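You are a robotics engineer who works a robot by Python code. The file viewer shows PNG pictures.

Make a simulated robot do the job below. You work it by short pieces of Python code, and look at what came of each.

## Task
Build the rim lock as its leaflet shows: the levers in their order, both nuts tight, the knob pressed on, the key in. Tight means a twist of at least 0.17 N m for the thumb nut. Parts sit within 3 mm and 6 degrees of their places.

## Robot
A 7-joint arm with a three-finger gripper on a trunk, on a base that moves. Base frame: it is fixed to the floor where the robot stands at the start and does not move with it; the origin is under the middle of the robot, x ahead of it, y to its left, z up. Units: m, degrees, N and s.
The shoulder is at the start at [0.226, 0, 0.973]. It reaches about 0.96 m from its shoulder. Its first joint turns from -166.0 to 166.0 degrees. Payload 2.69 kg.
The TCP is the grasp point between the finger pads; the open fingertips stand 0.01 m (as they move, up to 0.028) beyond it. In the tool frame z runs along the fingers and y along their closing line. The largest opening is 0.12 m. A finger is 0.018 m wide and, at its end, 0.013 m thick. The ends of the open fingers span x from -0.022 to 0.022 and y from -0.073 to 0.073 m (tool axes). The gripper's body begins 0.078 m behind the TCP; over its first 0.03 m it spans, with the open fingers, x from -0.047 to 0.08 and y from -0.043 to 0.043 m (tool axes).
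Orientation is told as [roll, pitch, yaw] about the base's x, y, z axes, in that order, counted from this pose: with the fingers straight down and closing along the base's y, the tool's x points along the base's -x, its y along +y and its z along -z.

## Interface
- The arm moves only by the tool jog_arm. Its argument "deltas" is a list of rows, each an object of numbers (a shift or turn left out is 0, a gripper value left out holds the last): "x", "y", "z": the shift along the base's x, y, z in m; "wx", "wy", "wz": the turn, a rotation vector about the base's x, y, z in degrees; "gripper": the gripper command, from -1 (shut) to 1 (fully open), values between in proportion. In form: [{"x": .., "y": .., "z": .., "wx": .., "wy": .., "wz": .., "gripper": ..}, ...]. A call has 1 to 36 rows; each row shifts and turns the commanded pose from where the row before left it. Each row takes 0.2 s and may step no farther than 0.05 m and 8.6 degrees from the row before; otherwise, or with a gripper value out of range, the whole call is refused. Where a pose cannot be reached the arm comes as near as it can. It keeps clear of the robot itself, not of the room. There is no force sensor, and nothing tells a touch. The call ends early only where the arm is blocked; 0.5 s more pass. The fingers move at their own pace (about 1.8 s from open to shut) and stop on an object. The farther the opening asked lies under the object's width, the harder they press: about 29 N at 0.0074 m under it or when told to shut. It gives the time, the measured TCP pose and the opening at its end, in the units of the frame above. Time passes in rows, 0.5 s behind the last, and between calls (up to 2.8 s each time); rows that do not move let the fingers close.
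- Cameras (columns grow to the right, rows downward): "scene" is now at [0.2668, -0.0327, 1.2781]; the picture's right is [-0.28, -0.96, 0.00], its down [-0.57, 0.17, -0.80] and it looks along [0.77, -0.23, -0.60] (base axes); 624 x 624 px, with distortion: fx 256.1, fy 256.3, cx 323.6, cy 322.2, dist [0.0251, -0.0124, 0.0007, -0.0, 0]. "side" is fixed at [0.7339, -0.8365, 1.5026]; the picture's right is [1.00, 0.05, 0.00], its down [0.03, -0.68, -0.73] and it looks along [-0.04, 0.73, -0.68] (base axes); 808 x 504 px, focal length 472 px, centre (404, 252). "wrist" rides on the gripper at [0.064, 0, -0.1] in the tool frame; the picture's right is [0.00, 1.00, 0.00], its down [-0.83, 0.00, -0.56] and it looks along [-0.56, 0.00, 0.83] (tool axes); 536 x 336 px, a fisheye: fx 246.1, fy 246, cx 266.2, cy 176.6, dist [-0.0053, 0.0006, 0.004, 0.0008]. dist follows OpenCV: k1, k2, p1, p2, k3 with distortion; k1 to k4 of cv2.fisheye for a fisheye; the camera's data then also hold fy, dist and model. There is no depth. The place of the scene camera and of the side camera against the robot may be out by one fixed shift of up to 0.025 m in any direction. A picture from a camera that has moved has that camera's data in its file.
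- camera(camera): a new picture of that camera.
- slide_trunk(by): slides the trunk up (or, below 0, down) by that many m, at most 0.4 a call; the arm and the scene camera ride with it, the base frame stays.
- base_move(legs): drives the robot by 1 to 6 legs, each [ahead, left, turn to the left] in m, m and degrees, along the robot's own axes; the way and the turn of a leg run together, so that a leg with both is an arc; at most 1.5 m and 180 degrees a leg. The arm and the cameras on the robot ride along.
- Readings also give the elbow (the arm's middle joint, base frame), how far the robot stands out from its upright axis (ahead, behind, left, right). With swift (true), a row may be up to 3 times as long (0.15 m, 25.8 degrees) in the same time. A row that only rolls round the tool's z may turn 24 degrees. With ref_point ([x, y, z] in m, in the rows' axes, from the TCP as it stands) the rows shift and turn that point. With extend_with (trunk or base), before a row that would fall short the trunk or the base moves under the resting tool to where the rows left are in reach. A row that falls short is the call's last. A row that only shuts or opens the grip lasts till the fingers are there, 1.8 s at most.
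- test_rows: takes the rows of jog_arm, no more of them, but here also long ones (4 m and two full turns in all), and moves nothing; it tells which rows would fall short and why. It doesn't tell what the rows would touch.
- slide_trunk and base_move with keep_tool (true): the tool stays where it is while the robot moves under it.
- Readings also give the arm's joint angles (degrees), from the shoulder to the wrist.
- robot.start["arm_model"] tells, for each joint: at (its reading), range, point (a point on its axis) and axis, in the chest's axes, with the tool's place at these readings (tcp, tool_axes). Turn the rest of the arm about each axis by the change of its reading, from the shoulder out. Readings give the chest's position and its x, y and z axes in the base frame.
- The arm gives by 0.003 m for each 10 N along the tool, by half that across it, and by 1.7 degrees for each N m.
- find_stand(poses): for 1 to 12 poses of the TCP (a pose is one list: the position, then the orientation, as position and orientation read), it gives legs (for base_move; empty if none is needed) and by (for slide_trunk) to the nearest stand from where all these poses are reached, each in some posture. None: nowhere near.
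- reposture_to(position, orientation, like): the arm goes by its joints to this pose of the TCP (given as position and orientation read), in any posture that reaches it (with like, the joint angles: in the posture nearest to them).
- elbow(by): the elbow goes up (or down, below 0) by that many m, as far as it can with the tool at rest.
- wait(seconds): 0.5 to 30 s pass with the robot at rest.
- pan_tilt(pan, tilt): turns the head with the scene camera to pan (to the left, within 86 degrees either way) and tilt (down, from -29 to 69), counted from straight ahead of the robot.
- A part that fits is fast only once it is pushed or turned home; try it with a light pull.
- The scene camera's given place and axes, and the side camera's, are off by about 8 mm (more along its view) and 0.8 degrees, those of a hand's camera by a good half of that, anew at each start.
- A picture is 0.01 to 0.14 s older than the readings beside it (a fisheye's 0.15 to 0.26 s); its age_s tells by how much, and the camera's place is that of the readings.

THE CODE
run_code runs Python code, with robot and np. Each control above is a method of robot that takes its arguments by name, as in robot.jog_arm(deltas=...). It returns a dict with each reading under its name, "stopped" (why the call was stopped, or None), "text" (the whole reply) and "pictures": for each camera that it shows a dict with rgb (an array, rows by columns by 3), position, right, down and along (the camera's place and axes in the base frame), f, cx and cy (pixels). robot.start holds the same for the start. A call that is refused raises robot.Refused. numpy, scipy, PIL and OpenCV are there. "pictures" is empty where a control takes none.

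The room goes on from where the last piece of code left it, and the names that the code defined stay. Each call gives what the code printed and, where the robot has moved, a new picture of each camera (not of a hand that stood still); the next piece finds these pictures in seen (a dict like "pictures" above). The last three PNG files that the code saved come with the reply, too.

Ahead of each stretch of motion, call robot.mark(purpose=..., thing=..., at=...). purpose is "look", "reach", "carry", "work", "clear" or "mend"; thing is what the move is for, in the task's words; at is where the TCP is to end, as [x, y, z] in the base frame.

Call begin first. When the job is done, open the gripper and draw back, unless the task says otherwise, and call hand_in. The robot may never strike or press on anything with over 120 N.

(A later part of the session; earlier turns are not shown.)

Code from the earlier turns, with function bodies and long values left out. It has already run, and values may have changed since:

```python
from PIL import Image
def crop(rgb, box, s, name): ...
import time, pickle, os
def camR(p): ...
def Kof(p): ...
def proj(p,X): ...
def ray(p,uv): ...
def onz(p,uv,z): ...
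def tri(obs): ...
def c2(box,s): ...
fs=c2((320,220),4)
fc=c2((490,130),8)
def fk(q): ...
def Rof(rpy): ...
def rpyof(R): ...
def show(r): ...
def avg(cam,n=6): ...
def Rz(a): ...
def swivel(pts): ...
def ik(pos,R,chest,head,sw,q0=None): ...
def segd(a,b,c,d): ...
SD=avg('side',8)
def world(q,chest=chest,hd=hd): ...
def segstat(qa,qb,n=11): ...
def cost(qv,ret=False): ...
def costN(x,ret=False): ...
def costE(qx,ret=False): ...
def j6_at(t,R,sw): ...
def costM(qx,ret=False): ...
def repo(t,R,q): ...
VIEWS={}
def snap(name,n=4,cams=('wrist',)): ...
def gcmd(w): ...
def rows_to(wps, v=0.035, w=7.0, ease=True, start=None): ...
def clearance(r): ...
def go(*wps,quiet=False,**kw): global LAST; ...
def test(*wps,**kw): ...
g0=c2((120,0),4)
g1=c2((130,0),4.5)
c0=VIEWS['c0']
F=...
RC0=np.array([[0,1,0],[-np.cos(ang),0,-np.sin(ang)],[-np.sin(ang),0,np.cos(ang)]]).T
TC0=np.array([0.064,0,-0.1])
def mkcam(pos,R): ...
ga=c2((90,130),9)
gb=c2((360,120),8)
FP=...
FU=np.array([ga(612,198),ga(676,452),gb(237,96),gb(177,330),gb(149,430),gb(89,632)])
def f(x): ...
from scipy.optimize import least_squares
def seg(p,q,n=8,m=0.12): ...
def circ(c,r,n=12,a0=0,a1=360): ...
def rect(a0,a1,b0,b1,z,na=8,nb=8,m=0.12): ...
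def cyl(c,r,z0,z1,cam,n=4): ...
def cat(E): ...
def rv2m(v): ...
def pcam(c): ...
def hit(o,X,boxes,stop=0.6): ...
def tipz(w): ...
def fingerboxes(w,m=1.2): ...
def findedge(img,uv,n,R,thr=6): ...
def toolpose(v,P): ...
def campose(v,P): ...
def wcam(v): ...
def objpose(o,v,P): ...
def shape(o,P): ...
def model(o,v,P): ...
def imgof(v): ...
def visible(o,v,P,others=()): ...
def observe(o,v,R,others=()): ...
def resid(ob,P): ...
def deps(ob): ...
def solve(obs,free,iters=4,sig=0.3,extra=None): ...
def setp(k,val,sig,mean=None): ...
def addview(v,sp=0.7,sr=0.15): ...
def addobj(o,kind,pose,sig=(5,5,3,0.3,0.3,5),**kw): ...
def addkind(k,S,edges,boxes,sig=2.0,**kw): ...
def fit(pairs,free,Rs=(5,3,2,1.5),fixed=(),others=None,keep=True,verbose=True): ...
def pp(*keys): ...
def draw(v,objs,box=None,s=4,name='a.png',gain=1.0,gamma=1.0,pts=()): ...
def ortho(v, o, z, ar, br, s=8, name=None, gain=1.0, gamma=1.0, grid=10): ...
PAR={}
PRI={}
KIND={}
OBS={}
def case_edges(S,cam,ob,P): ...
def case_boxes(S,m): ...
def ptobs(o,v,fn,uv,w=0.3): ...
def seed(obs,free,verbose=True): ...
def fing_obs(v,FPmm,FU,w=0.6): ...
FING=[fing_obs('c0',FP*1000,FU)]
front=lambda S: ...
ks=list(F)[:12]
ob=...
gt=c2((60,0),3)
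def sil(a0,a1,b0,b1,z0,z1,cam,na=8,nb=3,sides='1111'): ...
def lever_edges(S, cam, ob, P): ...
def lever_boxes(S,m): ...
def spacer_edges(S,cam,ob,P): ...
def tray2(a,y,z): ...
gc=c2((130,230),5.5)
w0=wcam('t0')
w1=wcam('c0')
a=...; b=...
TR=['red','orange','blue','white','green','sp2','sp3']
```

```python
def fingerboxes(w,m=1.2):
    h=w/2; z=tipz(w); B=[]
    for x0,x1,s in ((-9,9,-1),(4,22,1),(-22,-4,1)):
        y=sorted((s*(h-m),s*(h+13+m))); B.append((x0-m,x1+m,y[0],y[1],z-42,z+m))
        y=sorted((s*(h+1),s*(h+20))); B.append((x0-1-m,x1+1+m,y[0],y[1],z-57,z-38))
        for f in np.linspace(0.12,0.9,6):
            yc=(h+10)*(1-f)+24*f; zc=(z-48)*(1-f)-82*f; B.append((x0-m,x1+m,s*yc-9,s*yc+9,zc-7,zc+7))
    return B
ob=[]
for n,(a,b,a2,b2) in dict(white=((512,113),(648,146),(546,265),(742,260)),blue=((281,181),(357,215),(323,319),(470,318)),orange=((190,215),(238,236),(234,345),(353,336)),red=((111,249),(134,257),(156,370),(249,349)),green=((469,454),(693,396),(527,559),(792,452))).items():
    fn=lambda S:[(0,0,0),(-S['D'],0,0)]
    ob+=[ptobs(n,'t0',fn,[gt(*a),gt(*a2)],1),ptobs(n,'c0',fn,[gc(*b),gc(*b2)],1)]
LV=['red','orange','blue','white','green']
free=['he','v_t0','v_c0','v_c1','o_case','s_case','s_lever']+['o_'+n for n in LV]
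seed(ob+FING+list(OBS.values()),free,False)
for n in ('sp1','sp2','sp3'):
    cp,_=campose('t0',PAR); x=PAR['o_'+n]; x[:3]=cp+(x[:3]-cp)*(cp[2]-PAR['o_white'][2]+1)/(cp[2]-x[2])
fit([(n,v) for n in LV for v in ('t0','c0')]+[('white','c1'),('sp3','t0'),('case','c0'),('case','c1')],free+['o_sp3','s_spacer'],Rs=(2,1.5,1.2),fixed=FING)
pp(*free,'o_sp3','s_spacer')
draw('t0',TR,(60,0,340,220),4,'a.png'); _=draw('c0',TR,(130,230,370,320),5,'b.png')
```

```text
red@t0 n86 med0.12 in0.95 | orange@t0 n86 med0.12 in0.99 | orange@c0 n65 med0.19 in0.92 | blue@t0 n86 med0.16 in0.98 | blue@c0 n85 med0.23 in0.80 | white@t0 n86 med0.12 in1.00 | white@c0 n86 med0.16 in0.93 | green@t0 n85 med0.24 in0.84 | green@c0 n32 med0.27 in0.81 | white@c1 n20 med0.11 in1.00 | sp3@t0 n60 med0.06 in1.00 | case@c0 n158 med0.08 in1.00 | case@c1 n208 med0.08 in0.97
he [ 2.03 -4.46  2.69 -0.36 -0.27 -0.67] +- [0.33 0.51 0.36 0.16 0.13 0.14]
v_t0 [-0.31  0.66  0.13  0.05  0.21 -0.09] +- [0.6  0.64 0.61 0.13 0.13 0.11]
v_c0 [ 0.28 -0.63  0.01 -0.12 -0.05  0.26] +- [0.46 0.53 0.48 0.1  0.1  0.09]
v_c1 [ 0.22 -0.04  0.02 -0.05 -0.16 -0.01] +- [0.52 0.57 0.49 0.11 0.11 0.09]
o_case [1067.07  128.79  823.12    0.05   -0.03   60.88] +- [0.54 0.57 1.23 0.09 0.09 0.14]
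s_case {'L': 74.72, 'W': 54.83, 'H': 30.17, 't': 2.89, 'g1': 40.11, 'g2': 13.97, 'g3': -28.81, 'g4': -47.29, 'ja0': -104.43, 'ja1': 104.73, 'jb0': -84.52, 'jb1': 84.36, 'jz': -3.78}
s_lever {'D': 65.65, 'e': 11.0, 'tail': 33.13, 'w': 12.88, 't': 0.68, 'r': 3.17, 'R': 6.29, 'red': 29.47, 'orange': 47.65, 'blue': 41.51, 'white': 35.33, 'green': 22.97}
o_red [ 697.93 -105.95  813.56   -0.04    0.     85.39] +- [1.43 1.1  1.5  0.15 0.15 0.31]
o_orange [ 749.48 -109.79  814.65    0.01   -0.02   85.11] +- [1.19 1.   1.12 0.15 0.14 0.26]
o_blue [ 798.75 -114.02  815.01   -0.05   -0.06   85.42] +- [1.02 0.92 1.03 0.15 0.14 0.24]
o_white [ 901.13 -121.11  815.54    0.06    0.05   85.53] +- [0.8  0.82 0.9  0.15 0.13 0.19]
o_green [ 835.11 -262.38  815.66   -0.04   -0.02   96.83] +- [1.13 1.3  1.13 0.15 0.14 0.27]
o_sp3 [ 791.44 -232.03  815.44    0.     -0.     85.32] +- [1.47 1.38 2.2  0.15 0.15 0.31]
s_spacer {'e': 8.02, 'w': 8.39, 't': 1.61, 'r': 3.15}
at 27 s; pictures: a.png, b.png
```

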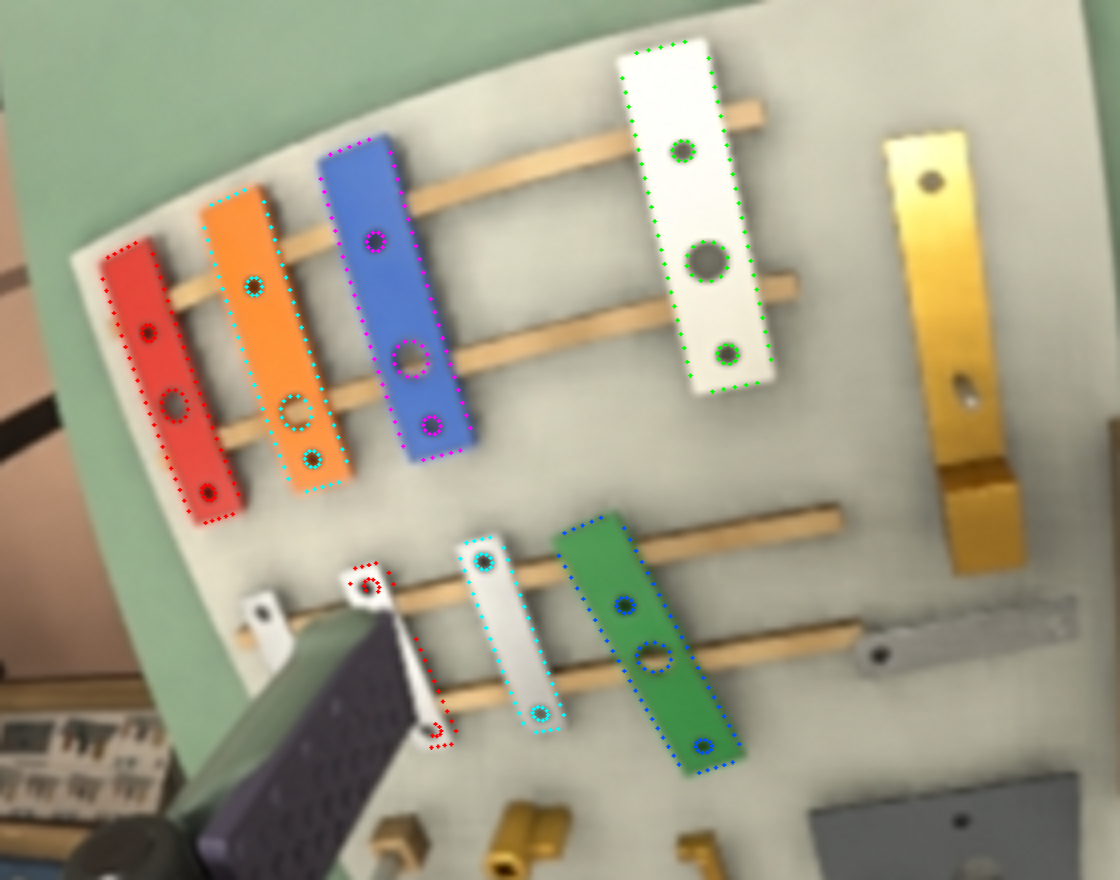

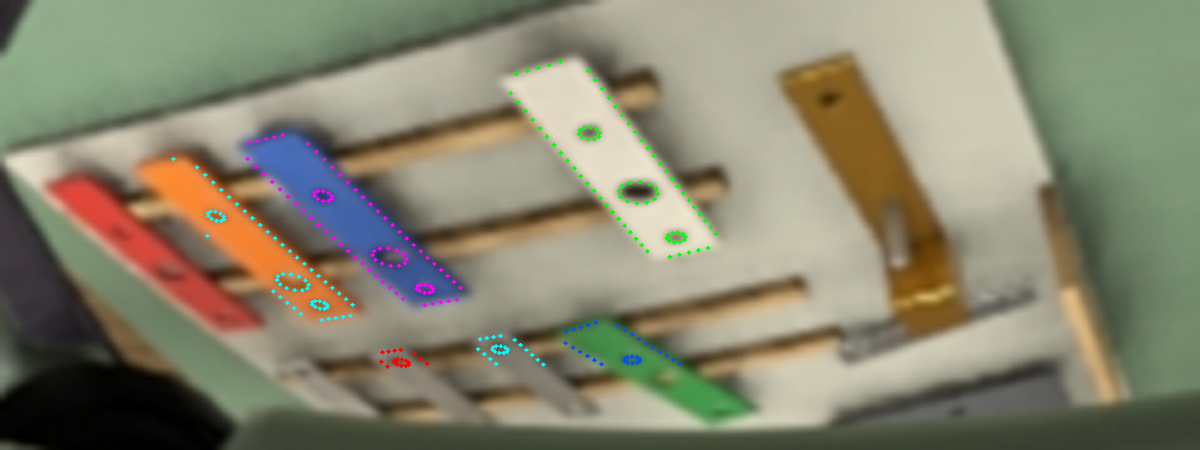

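```python
def W_(o,pts,v='t0'):
    t,R=objpose(o,v,PAR); return np.atleast_2d(np.array(pts,float))@R.T+t
def regcam(p,X,uv,ps=20,rs=1.0):
    def mk(x):
        q=dict(p); R=rv2m(x[3:])@camR(p); q.update(position=p['position']+x[:3]/1000,right=R[:,0],down=R[:,1],along=R[:,2]); return q
    s=least_squares(lambda x:np.r_[(proj(mk(x),X/1000)-uv).ravel()/0.3,x[:3]/ps,x[3:]/rs],np.zeros(6),loss='soft_l1'); print(s.x.round(2),np.abs(s.fun[:-6]*0.3).round(1)); return mk(s.x)
S=shape('white',PAR); C=shape('case',PAR)
X=[];U=[]
for n,a,b,c in [('red',(311,106),(304,144),(293,194)),('orange',(407,115),(399,178),(394,204)),('blue',(502,123),(496,179),(493,213)),('white',(699,139),(700,187),(701,230)),('green',(584,344),(593,382),(608,458))]:
    X+=list(W_(n,[(0,0,0),(-S[n],0,0),(-S['D'],0,0)])); U+=[fs(*a),fs(*b),fs(*c)]
X+=list(W_('case',[(C['ja0'],C['jb1'],C['jz']),(C['ja0'],C['jb0'],C['jz']),(C['ja1'],C['jb0'],C['jz']),(C['ja1'],C['jb1'],C['jz']),(C['L'],C['W'],C['H']),(C['L'],-C['W'],C['H'])])); U+=[fc(113,543),fc(685,735),fc(890,364),fc(363,212),fc(450,188),fc(795,290)]
SIDE=regcam(SD,np.array(X),np.array(U))
w0=wcam('t0'); gs=c2((360,310),9)
for n,(a,b) in dict(follower=((538,224),(378,652)),nut1=((133,735),(362,744)),nut2=((84,992),(390,787)),latchtip=((950,1072),(585,780)),latchtail=((952,428),(535,628)),knob=((512,950),(476,797)),spindle=((215,98),(270,698)),key=((198,320),(316,758)),spring=((552,650),(448,700))).items():
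    X,e=tri([(SIDE,gs(*a)),(w0,gt(*b))]); print(n,(X*1000).round(1),np.round(e,1))
for n,uv in dict(h1=(868,885),h2=(962,890),h3=(862,1005),h4=(950,1072),lug1=(852,952),lug2=(972,968)).items(): print(n,(onz(SIDE,gs(*uv),0.8235)*1000).round(1))
```

```text
[ 10.66  -0.29 -10.25  -0.5   -0.4    0.14] [0.  0.3 0.3 0.4 0.1 0.2 0.3 0.1 0.3 0.  0.  0.3 0.  0.1 0.1 0.1 0.  0.1 0.2 0.1 0.1 0.1 0.  0.2 0.  0.2 0.2 0.  0.1 0.1 1.1 1.5 0.3 1.  0.4 0.4 1.3 0.2 0.
 0.  0.  0.2]
follower [ 750.6 -350.9  838.9] [0.1 0.1]
nut1 [ 681.8 -447.5  814.7] [0.2 0.1]
nut2 [ 678.5 -496.   814.9] [0. 0.]
latchtip [ 822.5 -505.4  821.6] [0.3 0.2]
latchtail [ 830.4 -374.8  813.3] [0.4 0.4]
knob [ 750.1 -494.   833.2] [0.1 0. ]
spindle [ 689.9 -347.   867.4] [0.2 0.2]
key [ 691.1 -397.4  868.7] [0.3 0.3]
spring [ 756.  -423.3  808.9] [0.2 0.2]
h1 [[ 810.2 -474.   823.5]]
h2 [[ 826.2 -474.1  823.5]]
h3 [[ 808.6 -495.6  823.5]]
h4 [[ 822.7 -506.5  823.5]]
lug1 [[ 807.2 -486.3  823.5]]
lug2 [[ 827.2 -488.1  823.5]]
at 27 s; pictures: none, as the robot has not moved
```

```python
robot.mark(purpose='reach',thing='latch',at=[0.8175,-0.487,0.845])
go(((1.04,0.08,0.945),-116),((0.90,-0.22,0.945),-102,gcmd(0.06),0.045),((0.825,-0.405,0.905),-94.5)); snap('l0',6); addview('l0')
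PAR['o_tray'][:]=[830,-300,803.6,0,0,85.5]
crop(VIEWS['l0']['rgb'],(100,0,440,280),4,'a.png')
```

```text
t 30.7 stop None pos [0.8244, -0.4063, 0.9034] err [-0.6 -1.3 -1.6] [-0.1 -0.2  0.1] w 0.0601 q [54.9, 99.3, -80.4, 102.3, -78.9, 97.1, -77.4] chest z 1.0227 leaf 0.376
at 31 s; pictures: scene, wrist, side, a.png
```

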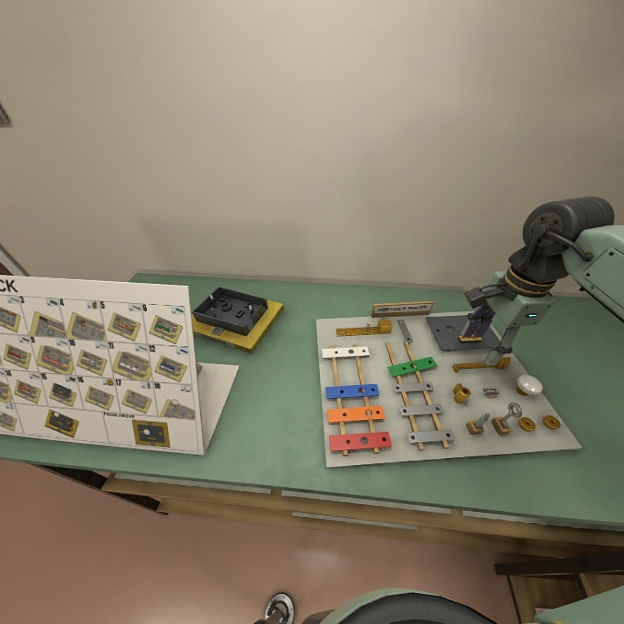

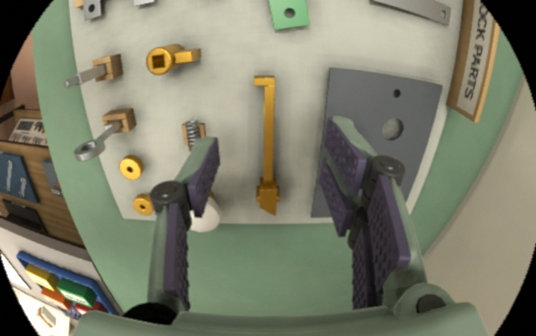

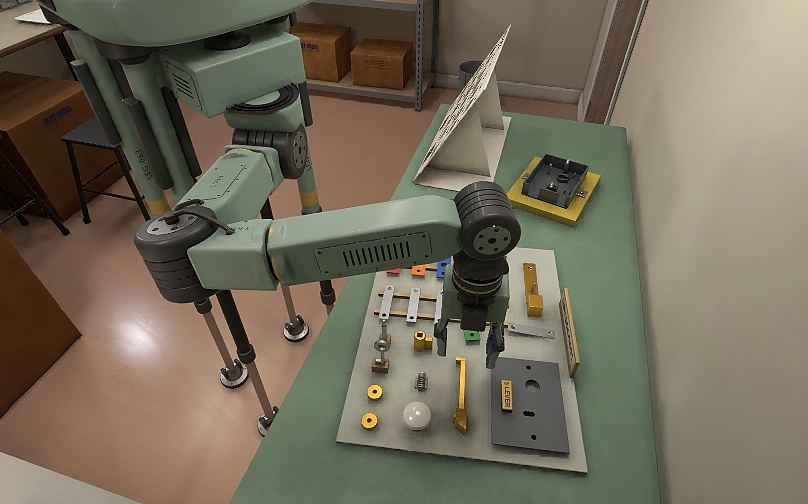

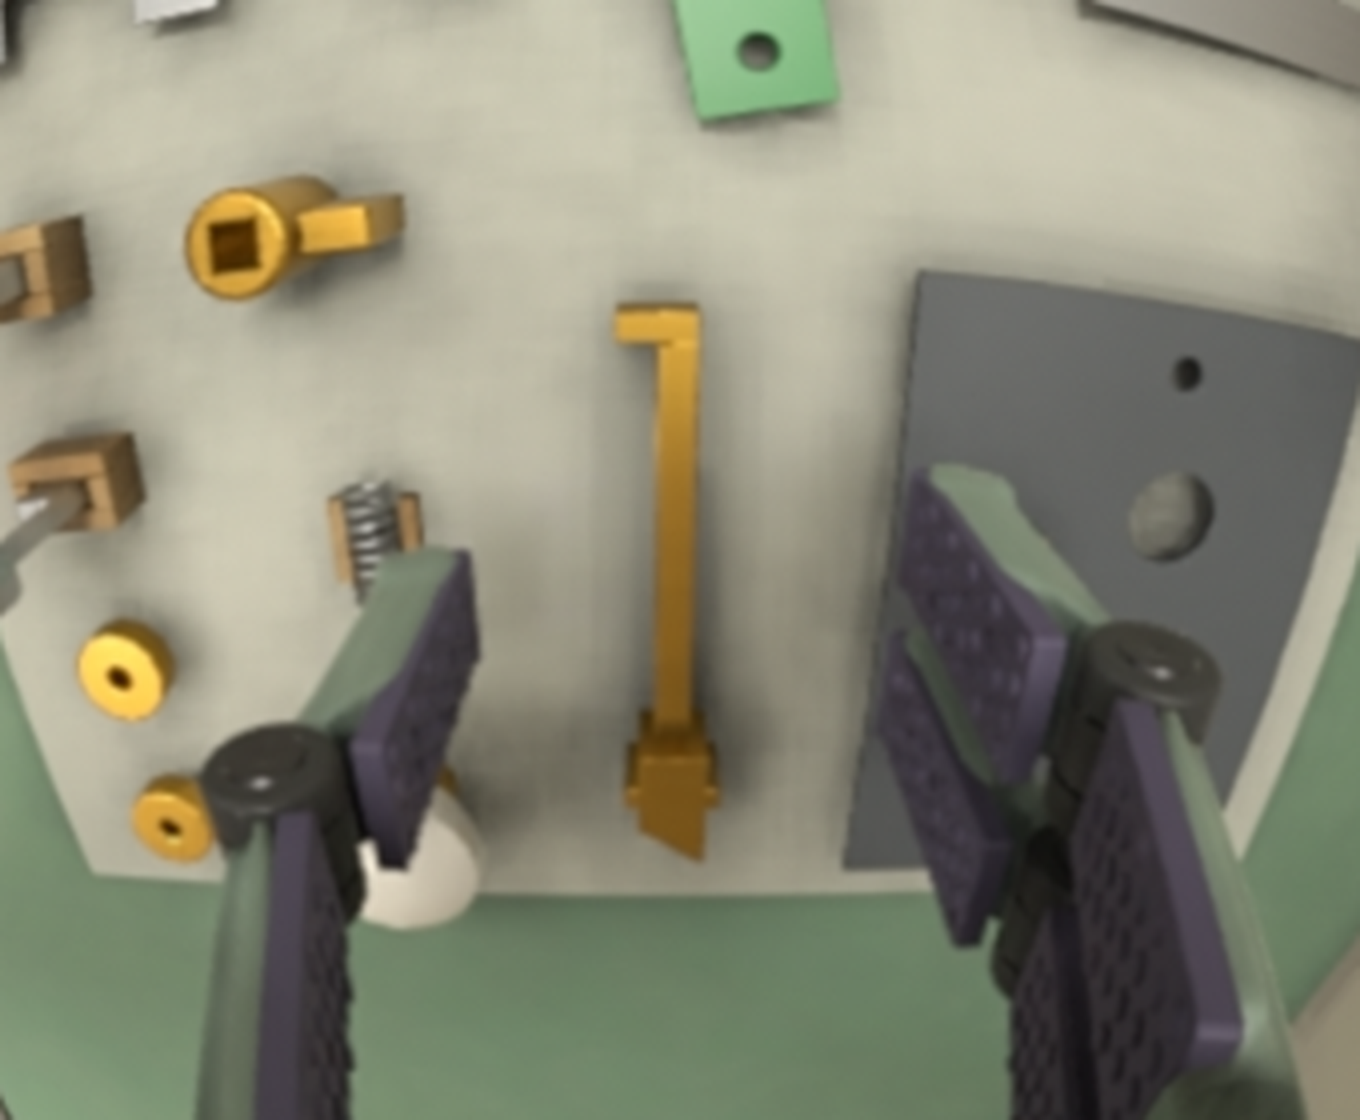

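```python
gl=c2((100,0),4)
def toolcam():
    h=PAR['he']; return mkcam(TC0+h[:3]/1000,rv2m(h[3:])@RC0)
def onx(uv,x):
    p=toolcam(); d=ray(p,uv)[0]; t=(x/1000-p['position'][0])/d[0]; return ((p['position']+t*d)*1000).round(2)
for uv,x in zip(FU,FP[:,0]*1000): print('open',onx(uv,x))
print('open top corners',onx(ga(368,997),-9),onx(gb(338,1105),-22))
crop(VIEWS['l0']['rgb'],(150,125,240,225),10,'b.png'); crop(VIEWS['l0']['rgb'],(310,105,410,245),8,'c.png')
def latch_edges(S,cam,ob,P):  # origin: bottom, centre line, outer (front) face of the lugs; x toward the tail
    E=sil(S['hi']+6,S['tl']-S['hk'],-S['bw'],S['bw'],0,S['bh'],cam,20,3,'1100')
    E+=sil(S['tl']-S['hk'],S['tl'],-S['bw'],S['hy'],0,S['bh'],cam,2,4,'0101')+sil(S['tl']-S['hk'],S['tl'],S['bw']+1,S['hy'],0,S['bh'],cam,2,2,'0010')
    E+=sil(S['lg']+3,S['hi'],-S['hw'],S['hw'],0,S['hh'],cam,3,3,'1100')+sil(S['n1'],-1.5,-S['hw'],S['hw'],0,S['hh'],cam,2,3,'0100')+sil(S['f1']+1,-1.5,-S['hw'],S['hw'],0,S['hh'],cam,5,3,'1000')
    E+=[seg((S['n1'],S['hw'],S['hh']),(S['f1'],-S['hw'],S['hh']),6,.15)]
    E+=[seg((S['hi'],-S['hw'],S['hh']),(S['hi'],S['hw'],S['hh']),4,.2)]
    for s in (1,-1):
        E+=[seg((S['lg'],s*S['lw'],2),(S['lg'],s*S['lw'],S['hh']),4,.15),seg((0,s*(S['hw']+S['lw'])/2-.2,S['hh']),(0,s*(S['hw']+S['lw'])/2+.2,S['hh']),1,.5)]
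        E+=[seg((S['hi'],s*(S['hw']+S['bw'])/2-.3,0),(S['hi'],s*(S['hw']+S['bw'])/2+.3,0),1,.5)]
    return E
def latch_boxes(S,m): return [tuple(np.array(b)+np.array([-m,m]*3)) for b in [(S['hi'],S['tl'],-S['bw'],S['bw'],0,S['bh']),(S['n1'],S['hi'],-S['hw'],S['hw'],0,S['hh']),(0,S['lg'],-S['lw'],S['lw'],0,S['hh']),(S['tl']-S['hk'],S['tl'],0,S['hy'],0,S['bh'])]]
addkind('latch',dict(tl=114,hk=(6,1),hy=13,bw=(4,1),bh=(10,1.5),hi=15,hw=(8,1),hh=(19,2),lg=(4,0.7),lw=(11,1),n1=-8,f1=-17),latch_edges,latch_boxes,sig=3)
addobj('latch','latch',[817,-489,803.6,0,0,85.5],sig=(6,6,1.5,.1,.1,4))
fn=lambda S:[(S['tl'],S['hy'],S['bh']),(S['tl'],-S['bw'],S['bh']),(S['f1'],-S['hw'],S['hh']),(S['n1'],S['hw'],S['hh']),(S['lg']/2,S['lw'],S['hh']),(S['lg']/2,-S['lw'],S['hh']),(S['hi'],S['hw'],0),(S['hi'],-S['hw'],0)]
ob=[ptobs('latch','l0',fn,[gl(*u) for u in [(615,307),(700,305),(703,862),(640,828),(625,797),(720,797),(640,713),(706,713)]],1),ptobs('latch','t0',lambda S:fn(S)[:3],[gt(508,630),gt(535,626),gt(586,783)],.5)]
def cover_edges(S,cam,ob,P): # origin: centre of top face
    return sil(-S['L'],S['L'],-S['W'],S['W'],-S['t'],0,cam,22,16)+[circ((S['h1'],S['hy'],0),S['r'],10),circ((S['h2'],S['hy'],0),S['r'],10),circ((S['fa'],S['fy'],0),S['R'],18)]+rect(S['la0'],S['la1'],S['lb0'],S['lb1'],S['lh'],8,3)
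def cover_boxes(S,m): return [(-S['L']-m,S['L']+m,-S['W']-m,S['W']+m,-S['t']-m,m),(S['la0']-m,S['la1']+m,S['lb0']-m,S['lb1']+m,0,S['lh']+m)]
addkind('cover',dict(L=75,W=55,t=(3,.7),h1=59,h2=-59,hy=-5.5,r=(3.7,.7),fa=27,fy=-10,R=(11,1),la0=-26,la1=26,lb0=26,lb1=42,lh=10),cover_edges,cover_boxes,sig=3)
addobj('cover','cover',[*tray2(-140,-103,10),0,0,85.5],sig=(10,10,6,.15,.15,4))
fnc=lambda S:[(S['L'],S['W'],0),(S['L'],-S['W'],0),(-S['L'],S['W'],0),(S['h1'],S['hy'],0),(S['fa'],S['fy'],0),(-S['L'],-S['W'],0),(S['h2'],S['hy'],0),(S['la1'],S['lb1'],S['lh']),(S['la0'],S['lb0'],S['lh'])]
ob+=[ptobs('cover','l0',lambda S:fnc(S)[:5],[gl(*u) for u in [(921,269),(1366,341),(846,868),(1187,374),(1171,517)]],1),ptobs('cover','t0',fnc,[gt(*u) for u in [(610,608),(809,579),(647,777),(721,616),(732,656),(809,756),(736,751),(647,684),(685,738)]],.7),
     ptobs('green','l0',lambda S:[(-S['D'],0,0)],[gl(758,51)],1)]
seed(ob,['o_latch','s_latch','o_cover','s_cover','v_l0'])
fr=['o_latch','s_latch','o_cover','s_cover','v_l0','o_green']
fit([('latch','l0'),('latch','t0'),('cover','l0'),('cover','t0'),('green','l0'),('green','t0')],fr,Rs=(2,1.5,1.2)); pp(*fr)
_=draw('l0',['latch','cover','green'],(200,0,450,230),5,'a.png')
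```

```text
open [  9.   -60.18   9.89]
open [ -9.   -59.95   9.84]
open [22.   59.98  9.88]
open [ 4.   60.45 10.64]
open [-4.   60.27 10.28]
open [-22.    60.27   9.92]
open top corners [ -9.   -61.6  -35.94] [-22.    61.94 -35.81]
[0.4, 1.2, 0.6, 1.4, 2.1]
latch@l0 n83 med0.12 in0.96 | latch@t0 n77 med0.10 in0.88 | cover@l0 n82 med0.10 in0.99 | cover@t0 n132 med0.10 in0.99 | green@l0 n20 med0.65 in0.35 | green@t0 n85 med0.22 in0.81
o_latch [ 817.39 -488.23  806.33    0.01   -0.01   85.59] +- [0.35 1.08 0.79 0.1  0.1  0.12]
s_latch {'tl': 112.71, 'hk': 5.68, 'hy': 11.85, 'bw': 3.96, 'bh': 10.97, 'hi': 15.45, 'hw': 7.94, 'hh': 18.51, 'lg': 3.95, 'lw': 11.23, 'n1': -6.99, 'f1': -18.31}
o_cover [ 921.43 -448.55  816.51    0.01   -0.01   85.64] +- [0.11 0.73 0.69 0.14 0.13 0.1 ]
s_cover {'L': 75.19, 'W': 55.13, 't': 3.75, 'h1': 60.39, 'h2': -58.85, 'hy': -6.2, 'r': 3.43, 'fa': 27.17, 'fy': -10.28, 'R': 10.99, 'la0': -26.55, 'la1': 25.69, 'lb0': 24.18, 'lb1': 40.45, 'lh': 10.65}
v_l0 [-0.66 -0.74  0.28 -0.07  0.02 -0.02] +- [0.31 0.45 0.42 0.13 0.12 0.09]
o_green [ 834.85 -262.74  815.1    -0.02    0.01   96.94] +- [0.31 0.43 0.75 0.15 0.15 0.2 ]
at 31 s; pictures: b.png, c.png, a.png
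```

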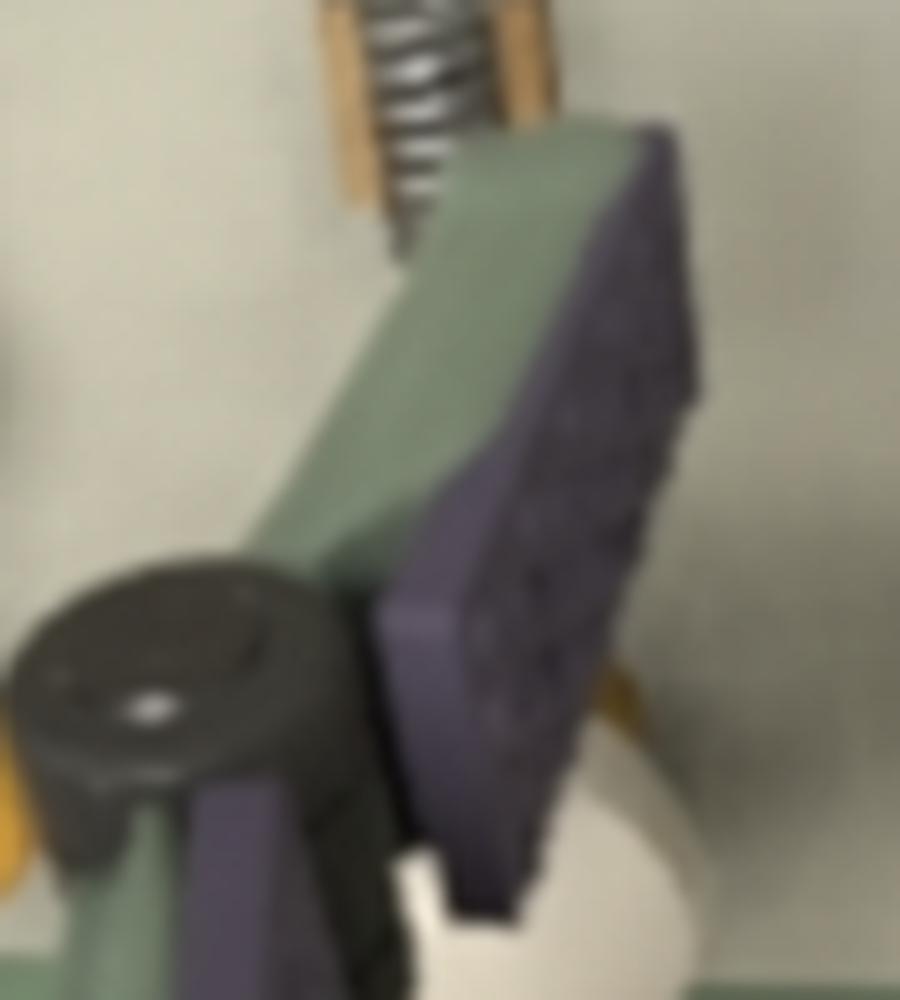

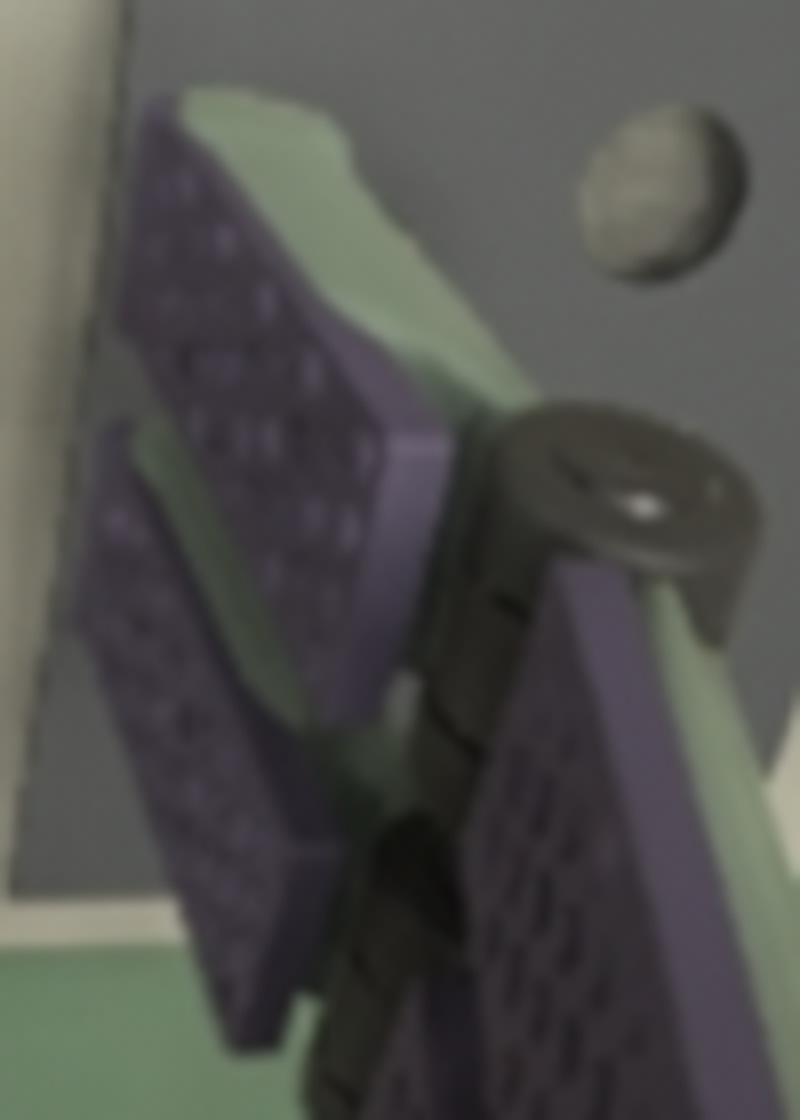

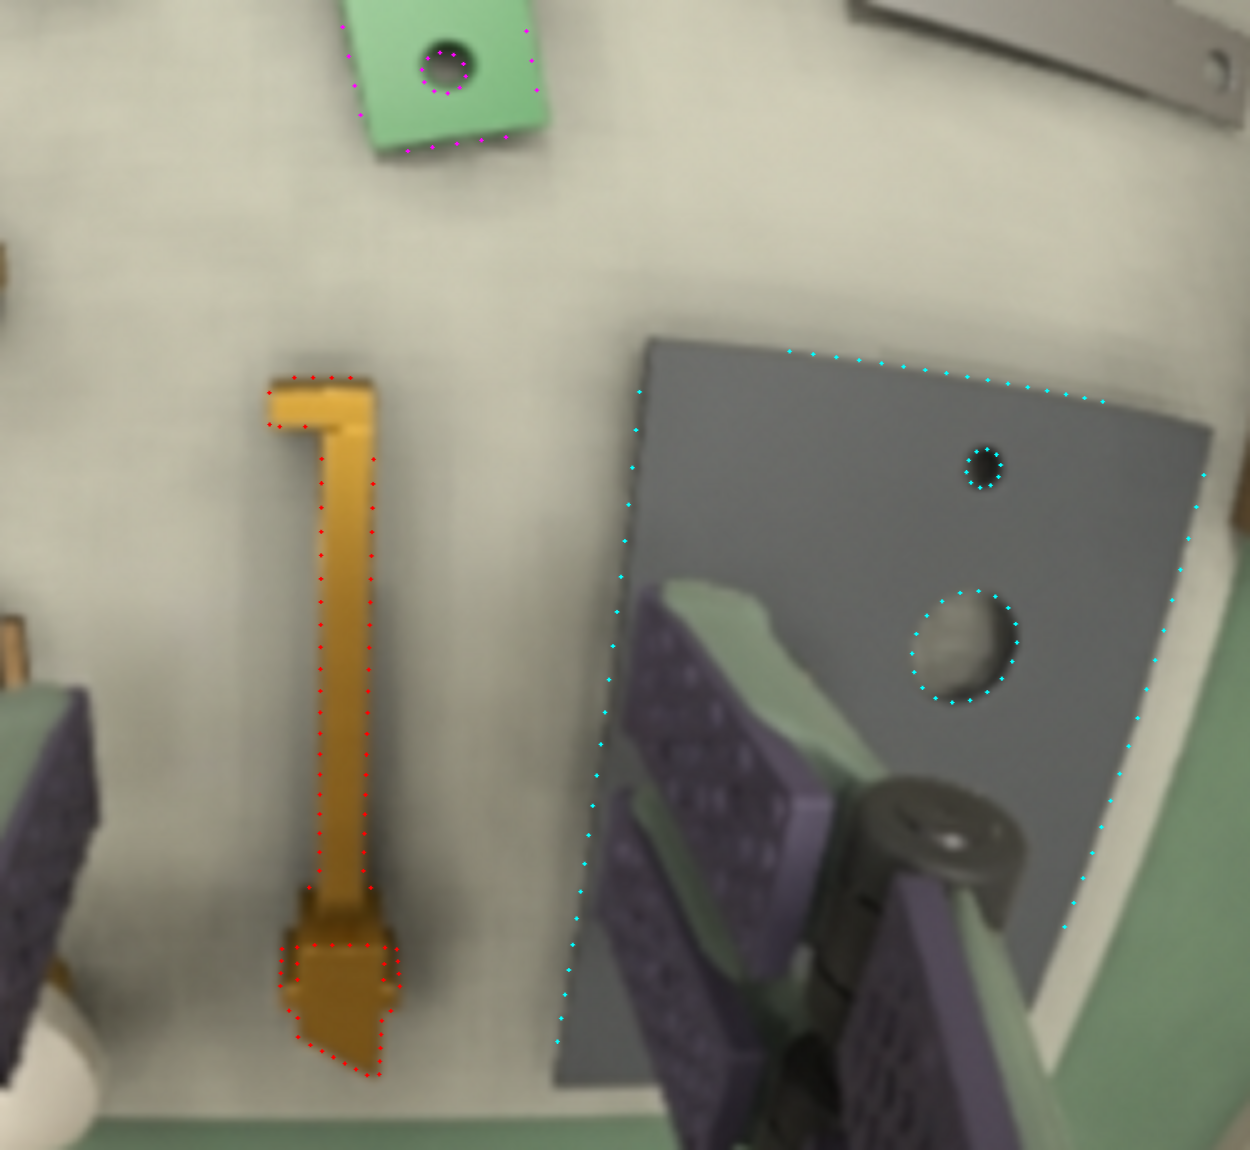

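```python
ga2=c2((150,125),10); gb2=c2((310,105),8)
FU60=np.array([ga2(675,123),ga2(700,400),gb2(145,93),gb2(114,330),gb2(102,423),gb2(72,625)])
for uv,x in zip(FU60,FP[:,0]*1000): print('60',onx(uv,x))
print('top',onx(ga2(519,926),-9),onx(gb2(227,1056),-22),'outer tip',onx(ga2(452,150),9),onx(gb2(338,118),22))
def allfree(obs):
    s=set()
    for ob in obs: s|=deps(ob)
    return [k for k in PAR if k in s]
def bundle(Rs=(1.5,1.2),skip=(),verbose=False):
    pairs=[k for k in OBS if k not in skip]; fr=allfree([OBS[k] for k in pairs]+FING)
    fit(pairs,fr,Rs=Rs,fixed=FING,verbose=verbose); return fr
PRI['o_latch'][1][2]=4
t_=time.time(); fr=bundle((2,1.5,1.2),verbose=True); print(time.time()-t_); pp(*fr)
```

```text
60 [  9.   -30.42  26.28]
60 [ -9.   -30.48  26.11]
60 [22.   30.13 26.63]
60 [ 4.   30.01 26.27]
60 [-4.   30.26 26.84]
60 [-22.    30.23  26.42]
top [ -9.   -32.08 -19.07] [-22.    32.16 -19.14] outer tip [  9.   -42.64  23.26] [22.   43.29 23.88]
case@c0 n158 med0.08 in1.00 | case@c1 n208 med0.08 in0.97 | red@t0 n86 med0.11 in0.95 | orange@t0 n86 med0.13 in0.98 | orange@c0 n64 med0.18 in0.94 | blue@t0 n86 med0.15 in0.98 | blue@c0 n85 med0.20 in0.80 | white@t0 n86 med0.14 in0.98 | white@c0 n86 med0.16 in0.91 | green@t0 n85 med0.24 in0.86 | green@c0 n31 med0.32 in0.90 | white@c1 n20 med0.12 in1.00 | sp3@t0 n60 med0.06 in1.00 | latch@l0 n83 med0.09 in0.94 | latch@t0 n77 med0.09 in0.88 | cover@l0 n82 med0.09 in0.99 | cover@t0 n132 med0.10 in0.99 | green@l0 n21 med0.29 in0.67
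3.5182645320892334
he [ 1.99 -4.52  2.73 -0.38 -0.26 -0.67] +- [0.31 0.41 0.35 0.13 0.11 0.1 ]
s_case {'L': 74.7, 'W': 54.8, 'H': 30.16, 't': 2.89, 'g1': 40.09, 'g2': 13.97, 'g3': -28.8, 'g4': -47.27, 'ja0': -104.38, 'ja1': 104.69, 'jb0': -84.5, 'jb1': 84.31, 'jz': -3.77}
v_t0 [-0.28  0.88  0.06  0.09  0.18 -0.08] +- [0.49 0.52 0.51 0.11 0.11 0.09]
v_c0 [ 0.29 -0.63  0.03 -0.11 -0.04  0.28] +- [0.46 0.52 0.47 0.1  0.1  0.09]
v_c1 [ 0.21 -0.04  0.06 -0.05 -0.14  0.01] +- [0.51 0.56 0.47 0.11 0.11 0.09]
o_case [1067.08  128.79  823.18    0.05   -0.03   60.9 ] +- [0.54 0.56 1.18 0.09 0.08 0.1 ]
s_lever {'D': 65.56, 'e': 10.91, 'tail': 33.11, 'w': 12.81, 't': 0.76, 'r': 3.2, 'R': 6.29, 'red': 29.41, 'orange': 47.64, 'blue': 41.42, 'white': 35.26, 'green': 23.42}
s_spacer {'e': 8.01, 'w': 8.38, 't': 1.61, 'r': 3.15}
o_red [ 698.46 -105.68  813.68   -0.04    0.     85.44] +- [1.09 0.7  1.29 0.15 0.15 0.28]
o_orange [ 749.96 -109.52  814.84    0.01   -0.02   85.14] +- [0.8  0.64 0.85 0.15 0.14 0.22]
o_blue [ 799.2  -113.73  815.31   -0.05   -0.05   85.4 ] +- [0.67 0.6  0.77 0.15 0.14 0.2 ]
o_white [ 901.44 -120.8   815.81    0.06    0.04   85.5 ] +- [0.53 0.56 0.66 0.15 0.13 0.15]
o_green [ 835.7  -261.29  816.57   -0.04   -0.01   96.75] +- [0.59 0.63 0.77 0.15 0.14 0.23]
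o_sp3 [ 791.8  -231.62  815.41    0.     -0.     85.34] +- [1.19 1.06 2.09 0.15 0.15 0.28]
v_l0 [-0.07 -0.27 -0.14 -0.03 -0.   -0.05] +- [0.61 0.61 0.56 0.14 0.13 0.11]
s_latch {'tl': 112.09, 'hk': 5.69, 'hy': 11.71, 'bw': 3.95, 'bh': 10.94, 'hi': 15.36, 'hw': 7.89, 'hh': 18.39, 'lg': 3.96, 'lw': 11.18, 'n1': -6.95, 'f1': -18.19}
o_latch [ 818.05 -486.84  806.97    0.      0.     85.6 ] +- [0.77 1.25 1.02 0.1  0.1  0.15]
s_cover {'L': 74.95, 'W': 54.99, 't': 3.76, 'h1': 60.22, 'h2': -58.66, 'hy': -6.18, 'r': 3.43, 'fa': 27.08, 'fy': -10.24, 'R': 10.96, 'la0': -26.47, 'la1': 25.65, 'lb0': 24.19, 'lb1': 40.43, 'lh': 10.61}
o_cover [ 921.76 -447.73  816.69    0.02   -0.01   85.6 ] +- [0.71 0.96 0.85 0.14 0.13 0.14]
at 31 s; pictures: none, as the robot has not moved
```

```python
def prior(k,**kw):
    for n,(m,s) in kw.items():
        i=KIND[k]['names'].index(n); PRI['s_'+k][0][i]=m; PRI['s_'+k][1][i]=s
        if s==0: PAR['s_'+k][i]=m
prior('case',L=(75,.05),W=(55,.05)); prior('cover',L=(75,.05),W=(55,.05))
TIPW=[0,16,34,60,90,120]; TIPZ=[25.8,27.2,27.9,26.6,21,10]
fr=bundle((1.5,)); pp('o_case','s_case','o_latch','s_lever','he')
def wp(o,pt):  # world point (m) of an object point (mm)
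    return W_(o,pt)[0]/1000
def yawof(o): return PAR['o_'+o][5]-180
S=shape('latch',PAR)
go((wp('latch',(2,1.6,S['hh']+27.6+10)),yawof('latch'),gcmd(0.034))); snap('l1',6); addview('l1')
fit([('latch','l1'),('cover','l1')],['v_l1'],Rs=(3,2)); fr=bundle((1.5,1.2)); pp('v_l1','o_latch','s_latch','he')
draw('l1',['latch','cover'],(170,0,390,240),5,'a.png'); _=crop(VIEWS['l1']['rgb'],(190,100,370,240),7,'b.png')
```

```text
o_case [1067.05  128.71  822.47    0.05   -0.03   60.9 ] +- [0.53 0.54 0.59 0.09 0.08 0.1 ]
s_case {'L': 74.99, 'W': 55.0, 'H': 30.28, 't': 2.91, 'g1': 40.25, 'g2': 14.02, 'g3': -28.91, 'g4': -47.45, 'ja0': -104.73, 'ja1': 105.05, 'jb0': -84.76, 'jb1': 84.58, 'jz': -3.7}
o_latch [ 818.03 -486.91  806.98    0.      0.     85.62] +- [0.76 1.08 0.93 0.1  0.1  0.15]
s_lever {'D': 65.53, 'e': 10.96, 'tail': 33.12, 'w': 12.81, 't': 0.78, 'r': 3.21, 'R': 6.3, 'red': 29.41, 'orange': 47.65, 'blue': 41.44, 'white': 35.25, 'green': 23.49}
he [ 2.   -4.51  2.73 -0.38 -0.26 -0.67] +- [0.3  0.4  0.35 0.13 0.11 0.1 ]
t 32.0 stop None pos [0.8168, -0.4863, 0.8617] err [ 0.2 -1.5 -1.3] [-0.  -0.2 -0.1] w 0.034 q [55.9, 95.8, -84.9, 92.0, -84.0, 94.7, -89.6] chest z 1.0227 leaf 0.376
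latch@l1 n17 med0.27 in0.71 | cover@l1 n82 med0.49 in0.51
v_l1 [ 0.27 -1.23 -0.95 -0.09  0.21 -0.23] +- [0.51 0.49 0.5  0.12 0.12 0.11]
o_latch [ 817.46 -487.26  806.57    0.     -0.01   85.66] +- [0.55 0.79 0.81 0.1  0.1  0.14]
s_latch {'tl': 112.97, 'hk': 5.76, 'hy': 11.82, 'bw': 3.98, 'bh': 10.6, 'hi': 15.44, 'hw': 7.96, 'hh': 18.3, 'lg': 4.02, 'lw': 11.23, 'n1': -7.05, 'f1': -18.32}
he [ 2.1  -4.    2.75 -0.2  -0.31 -0.59] +- [0.3  0.37 0.34 0.12 0.1  0.09]
at 32 s; pictures: scene, wrist, side, a.png, b.png
```

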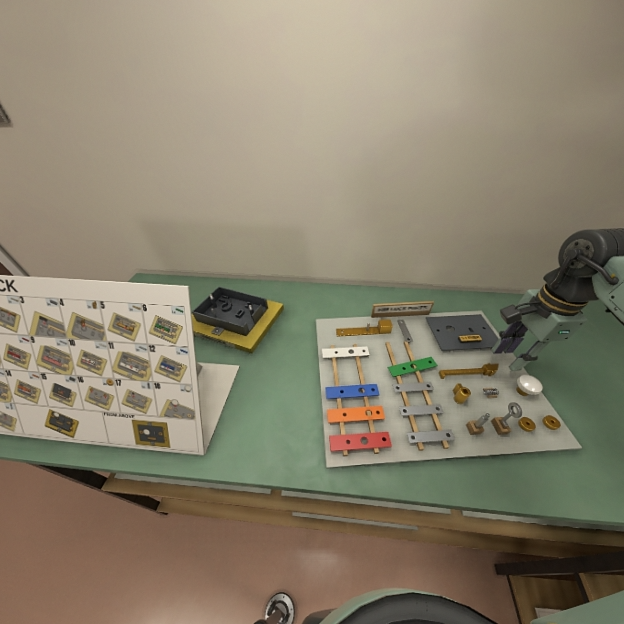

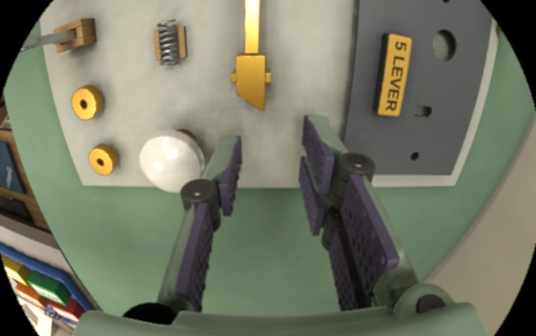

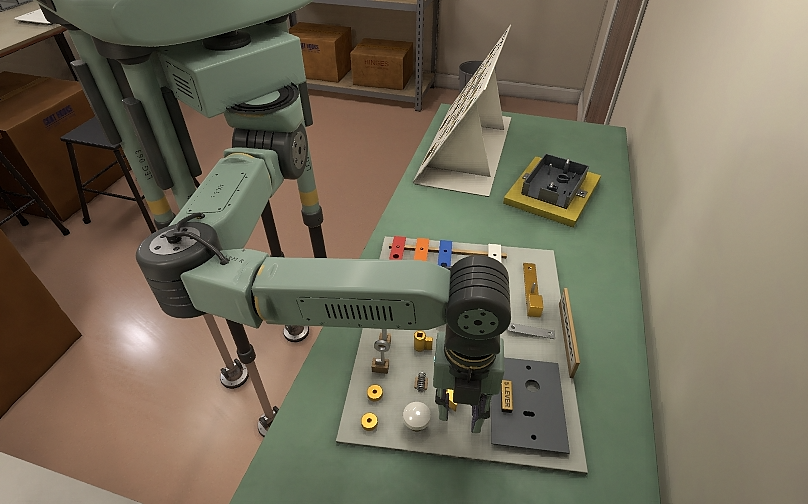

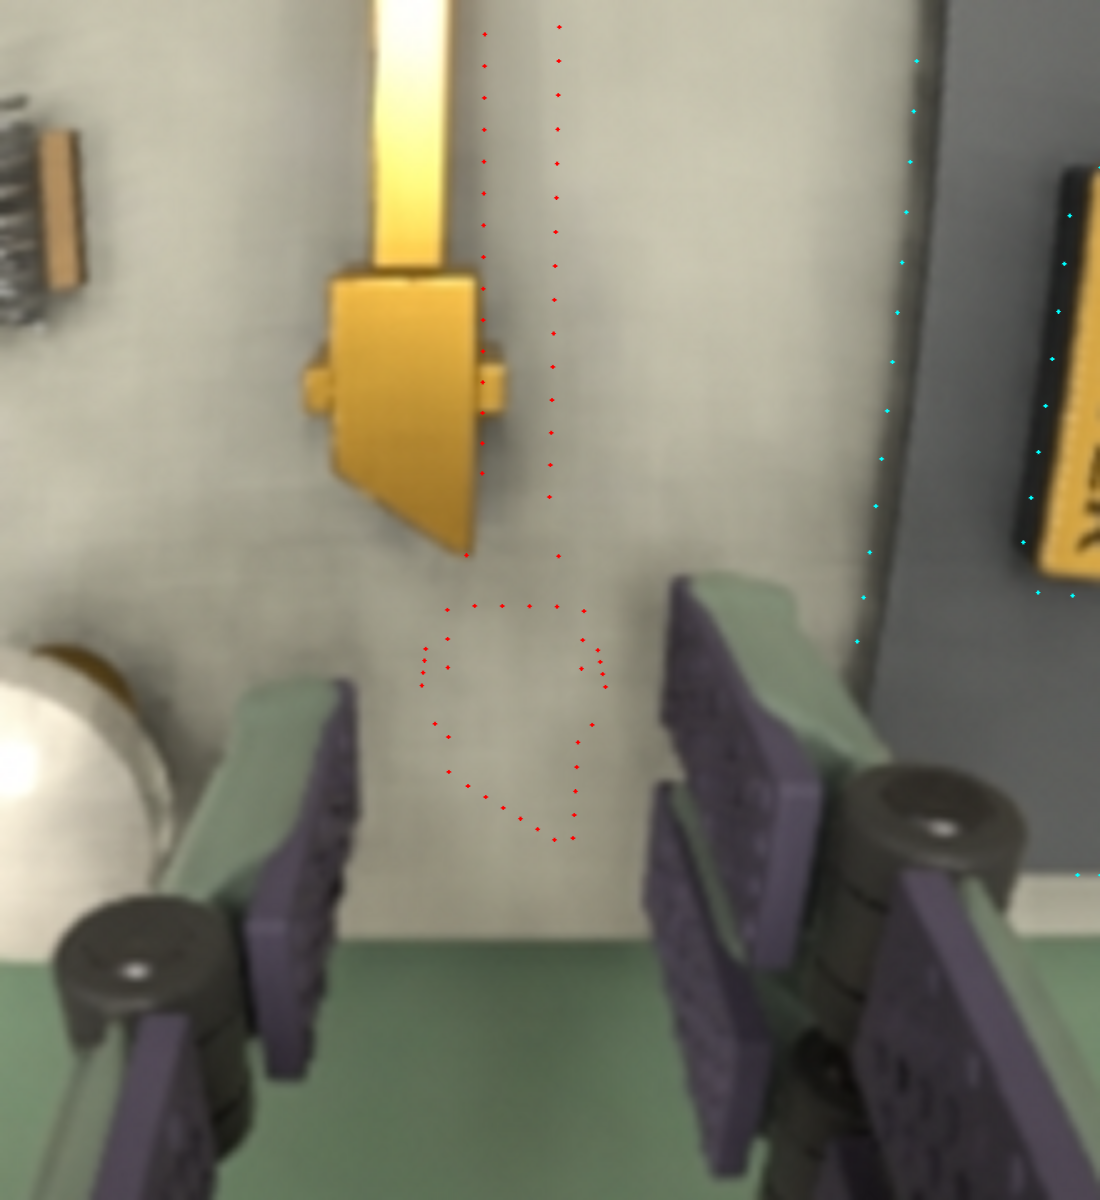

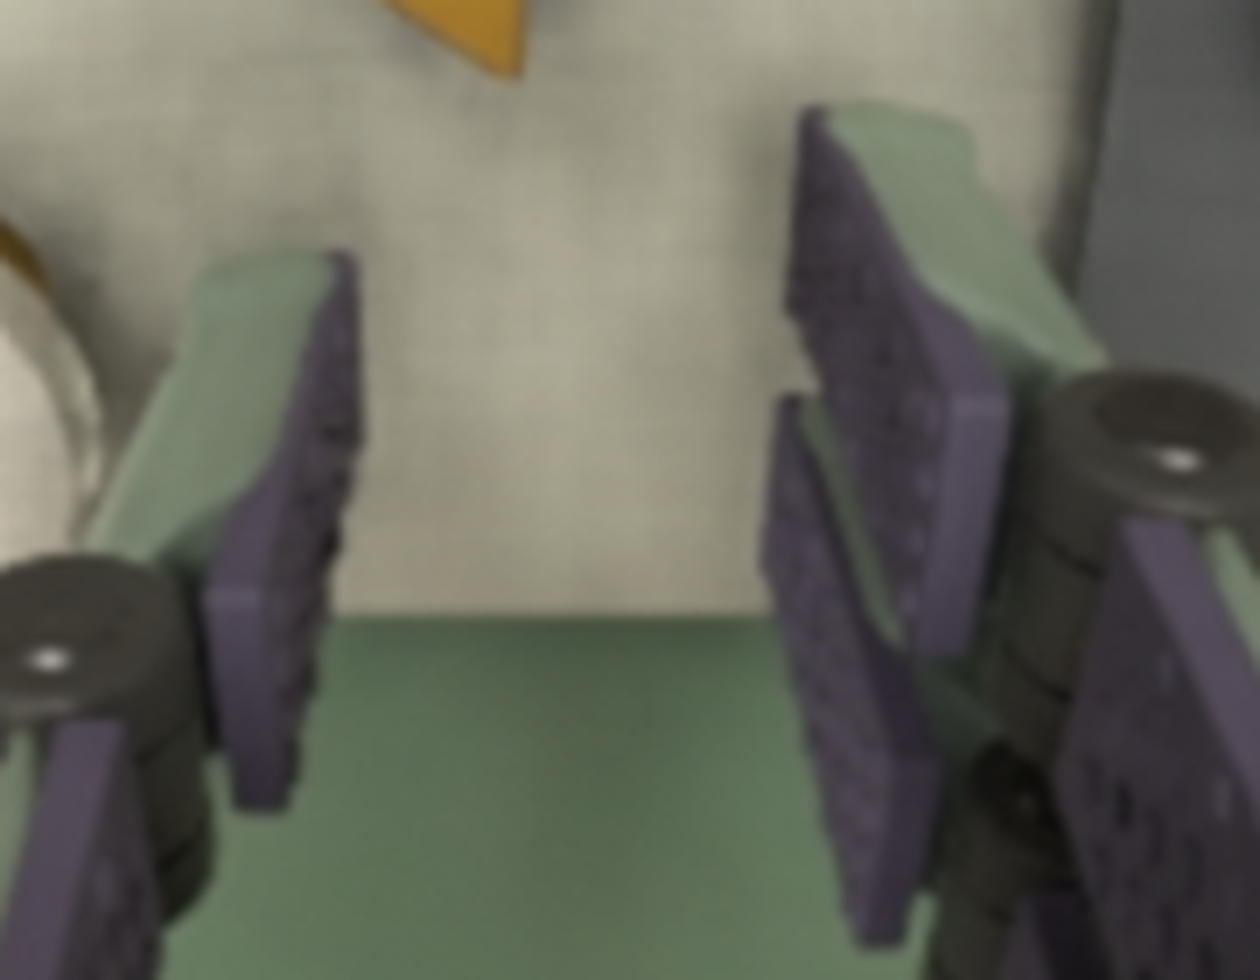

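```python
OBS.pop(('latch','l1')); OBS.pop(('cover','l1')); PAR['v_l1'][:]=0
fr=bundle((1.5,1.2))
snap('l1',4,('scene','side'))
a=crop(VIEWS['t0_scene']['rgb'],(310,300,590,475),4,'x.png'); b=crop(VIEWS['l1_scene']['rgb'],(310,300,590,475),4,'x.png'); Image.fromarray(np.vstack([np.array(a),np.array(b)])).save('c.png')
gd=c2((170,0),5); w=wcam('l1')
P1=onz(w,[gd(305,412),gd(505,414),gd(471,557),gd(330,278),gd(477,276)],0.8253)*1000; print(P1)
c=(P1[0]+P1[1])/2
addobj('latch2','latch',[c[0],c[1],807,0,0,85.5],sig=(6,6,0.8,.1,.1,6))
seed([ptobs('latch2','l1',lambda S:[(0,S['lw'],S['hh']),(0,-S['lw'],S['hh']),(S['f1'],-S['hw'],S['hh']),(S['hi'],S['hw'],S['hh']),(S['hi'],-S['hw'],S['hh'])],[gd(305,412),gd(505,414),gd(471,557),gd(330,278),gd(477,276)],1)],['o_latch2'])
fit([('latch2','l1'),('cover','l1')],['v_l1','o_latch2'],Rs=(3,2,1.5,1.2)); pp('v_l1','o_latch2','o_latch','he')
_=draw('l1',['latch2','cover'],(200,0,500,200),4.5,'a.png')
gb3=c2((190,100),7)
for uv,x in zip([(357,253),(366,440),(803,105),(784,310),(778,396),(757,562)],FP[:,0]*1000): print('34',onx(gb3(*uv),x))
print('top',onx(gb3(288,814),-9),onx(gb3(857,949),-22))
```

```text
[[ 796.6162 -445.6943  825.3   ]
 [ 818.5251 -447.7372  825.3   ]
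 [ 813.6602 -464.3949  825.3   ]
 [ 800.8968 -430.8746  825.3   ]
 [ 816.4865 -432.0035  825.3   ]]
[1.8]
latch2@l1 n46 med0.26 in0.63 | cover@l1 n93 med0.12 in0.83
v_l1 [-1.68 -1.43 -0.44  0.03  0.04 -0.21] +- [0.14 0.26 0.3  0.1  0.09 0.09]
o_latch2 [ 805.65 -448.32  806.46    0.      0.     85.1 ] +- [0.18 0.26 0.56 0.1  0.1  0.21]
o_latch [ 818.   -487.21  806.5     0.     -0.     85.67] +- [0.76 1.08 0.93 0.1  0.1  0.15]
he [ 1.98 -4.53  2.72 -0.37 -0.26 -0.69] +- [0.31 0.4  0.35 0.13 0.11 0.1 ]
34 [  9.   -17.3   27.51]
34 [ -9.   -17.33  28.6 ]
34 [22.   17.28 27.61]
34 [ 4.   17.25 28.1 ]
34 [-4.   17.39 27.96]
34 [-22.    17.25  29.45]
top [ -9.   -18.89 -17.71] [-22.    19.26 -17.55]
at 32 s; pictures: x.png, c.png, a.png
```

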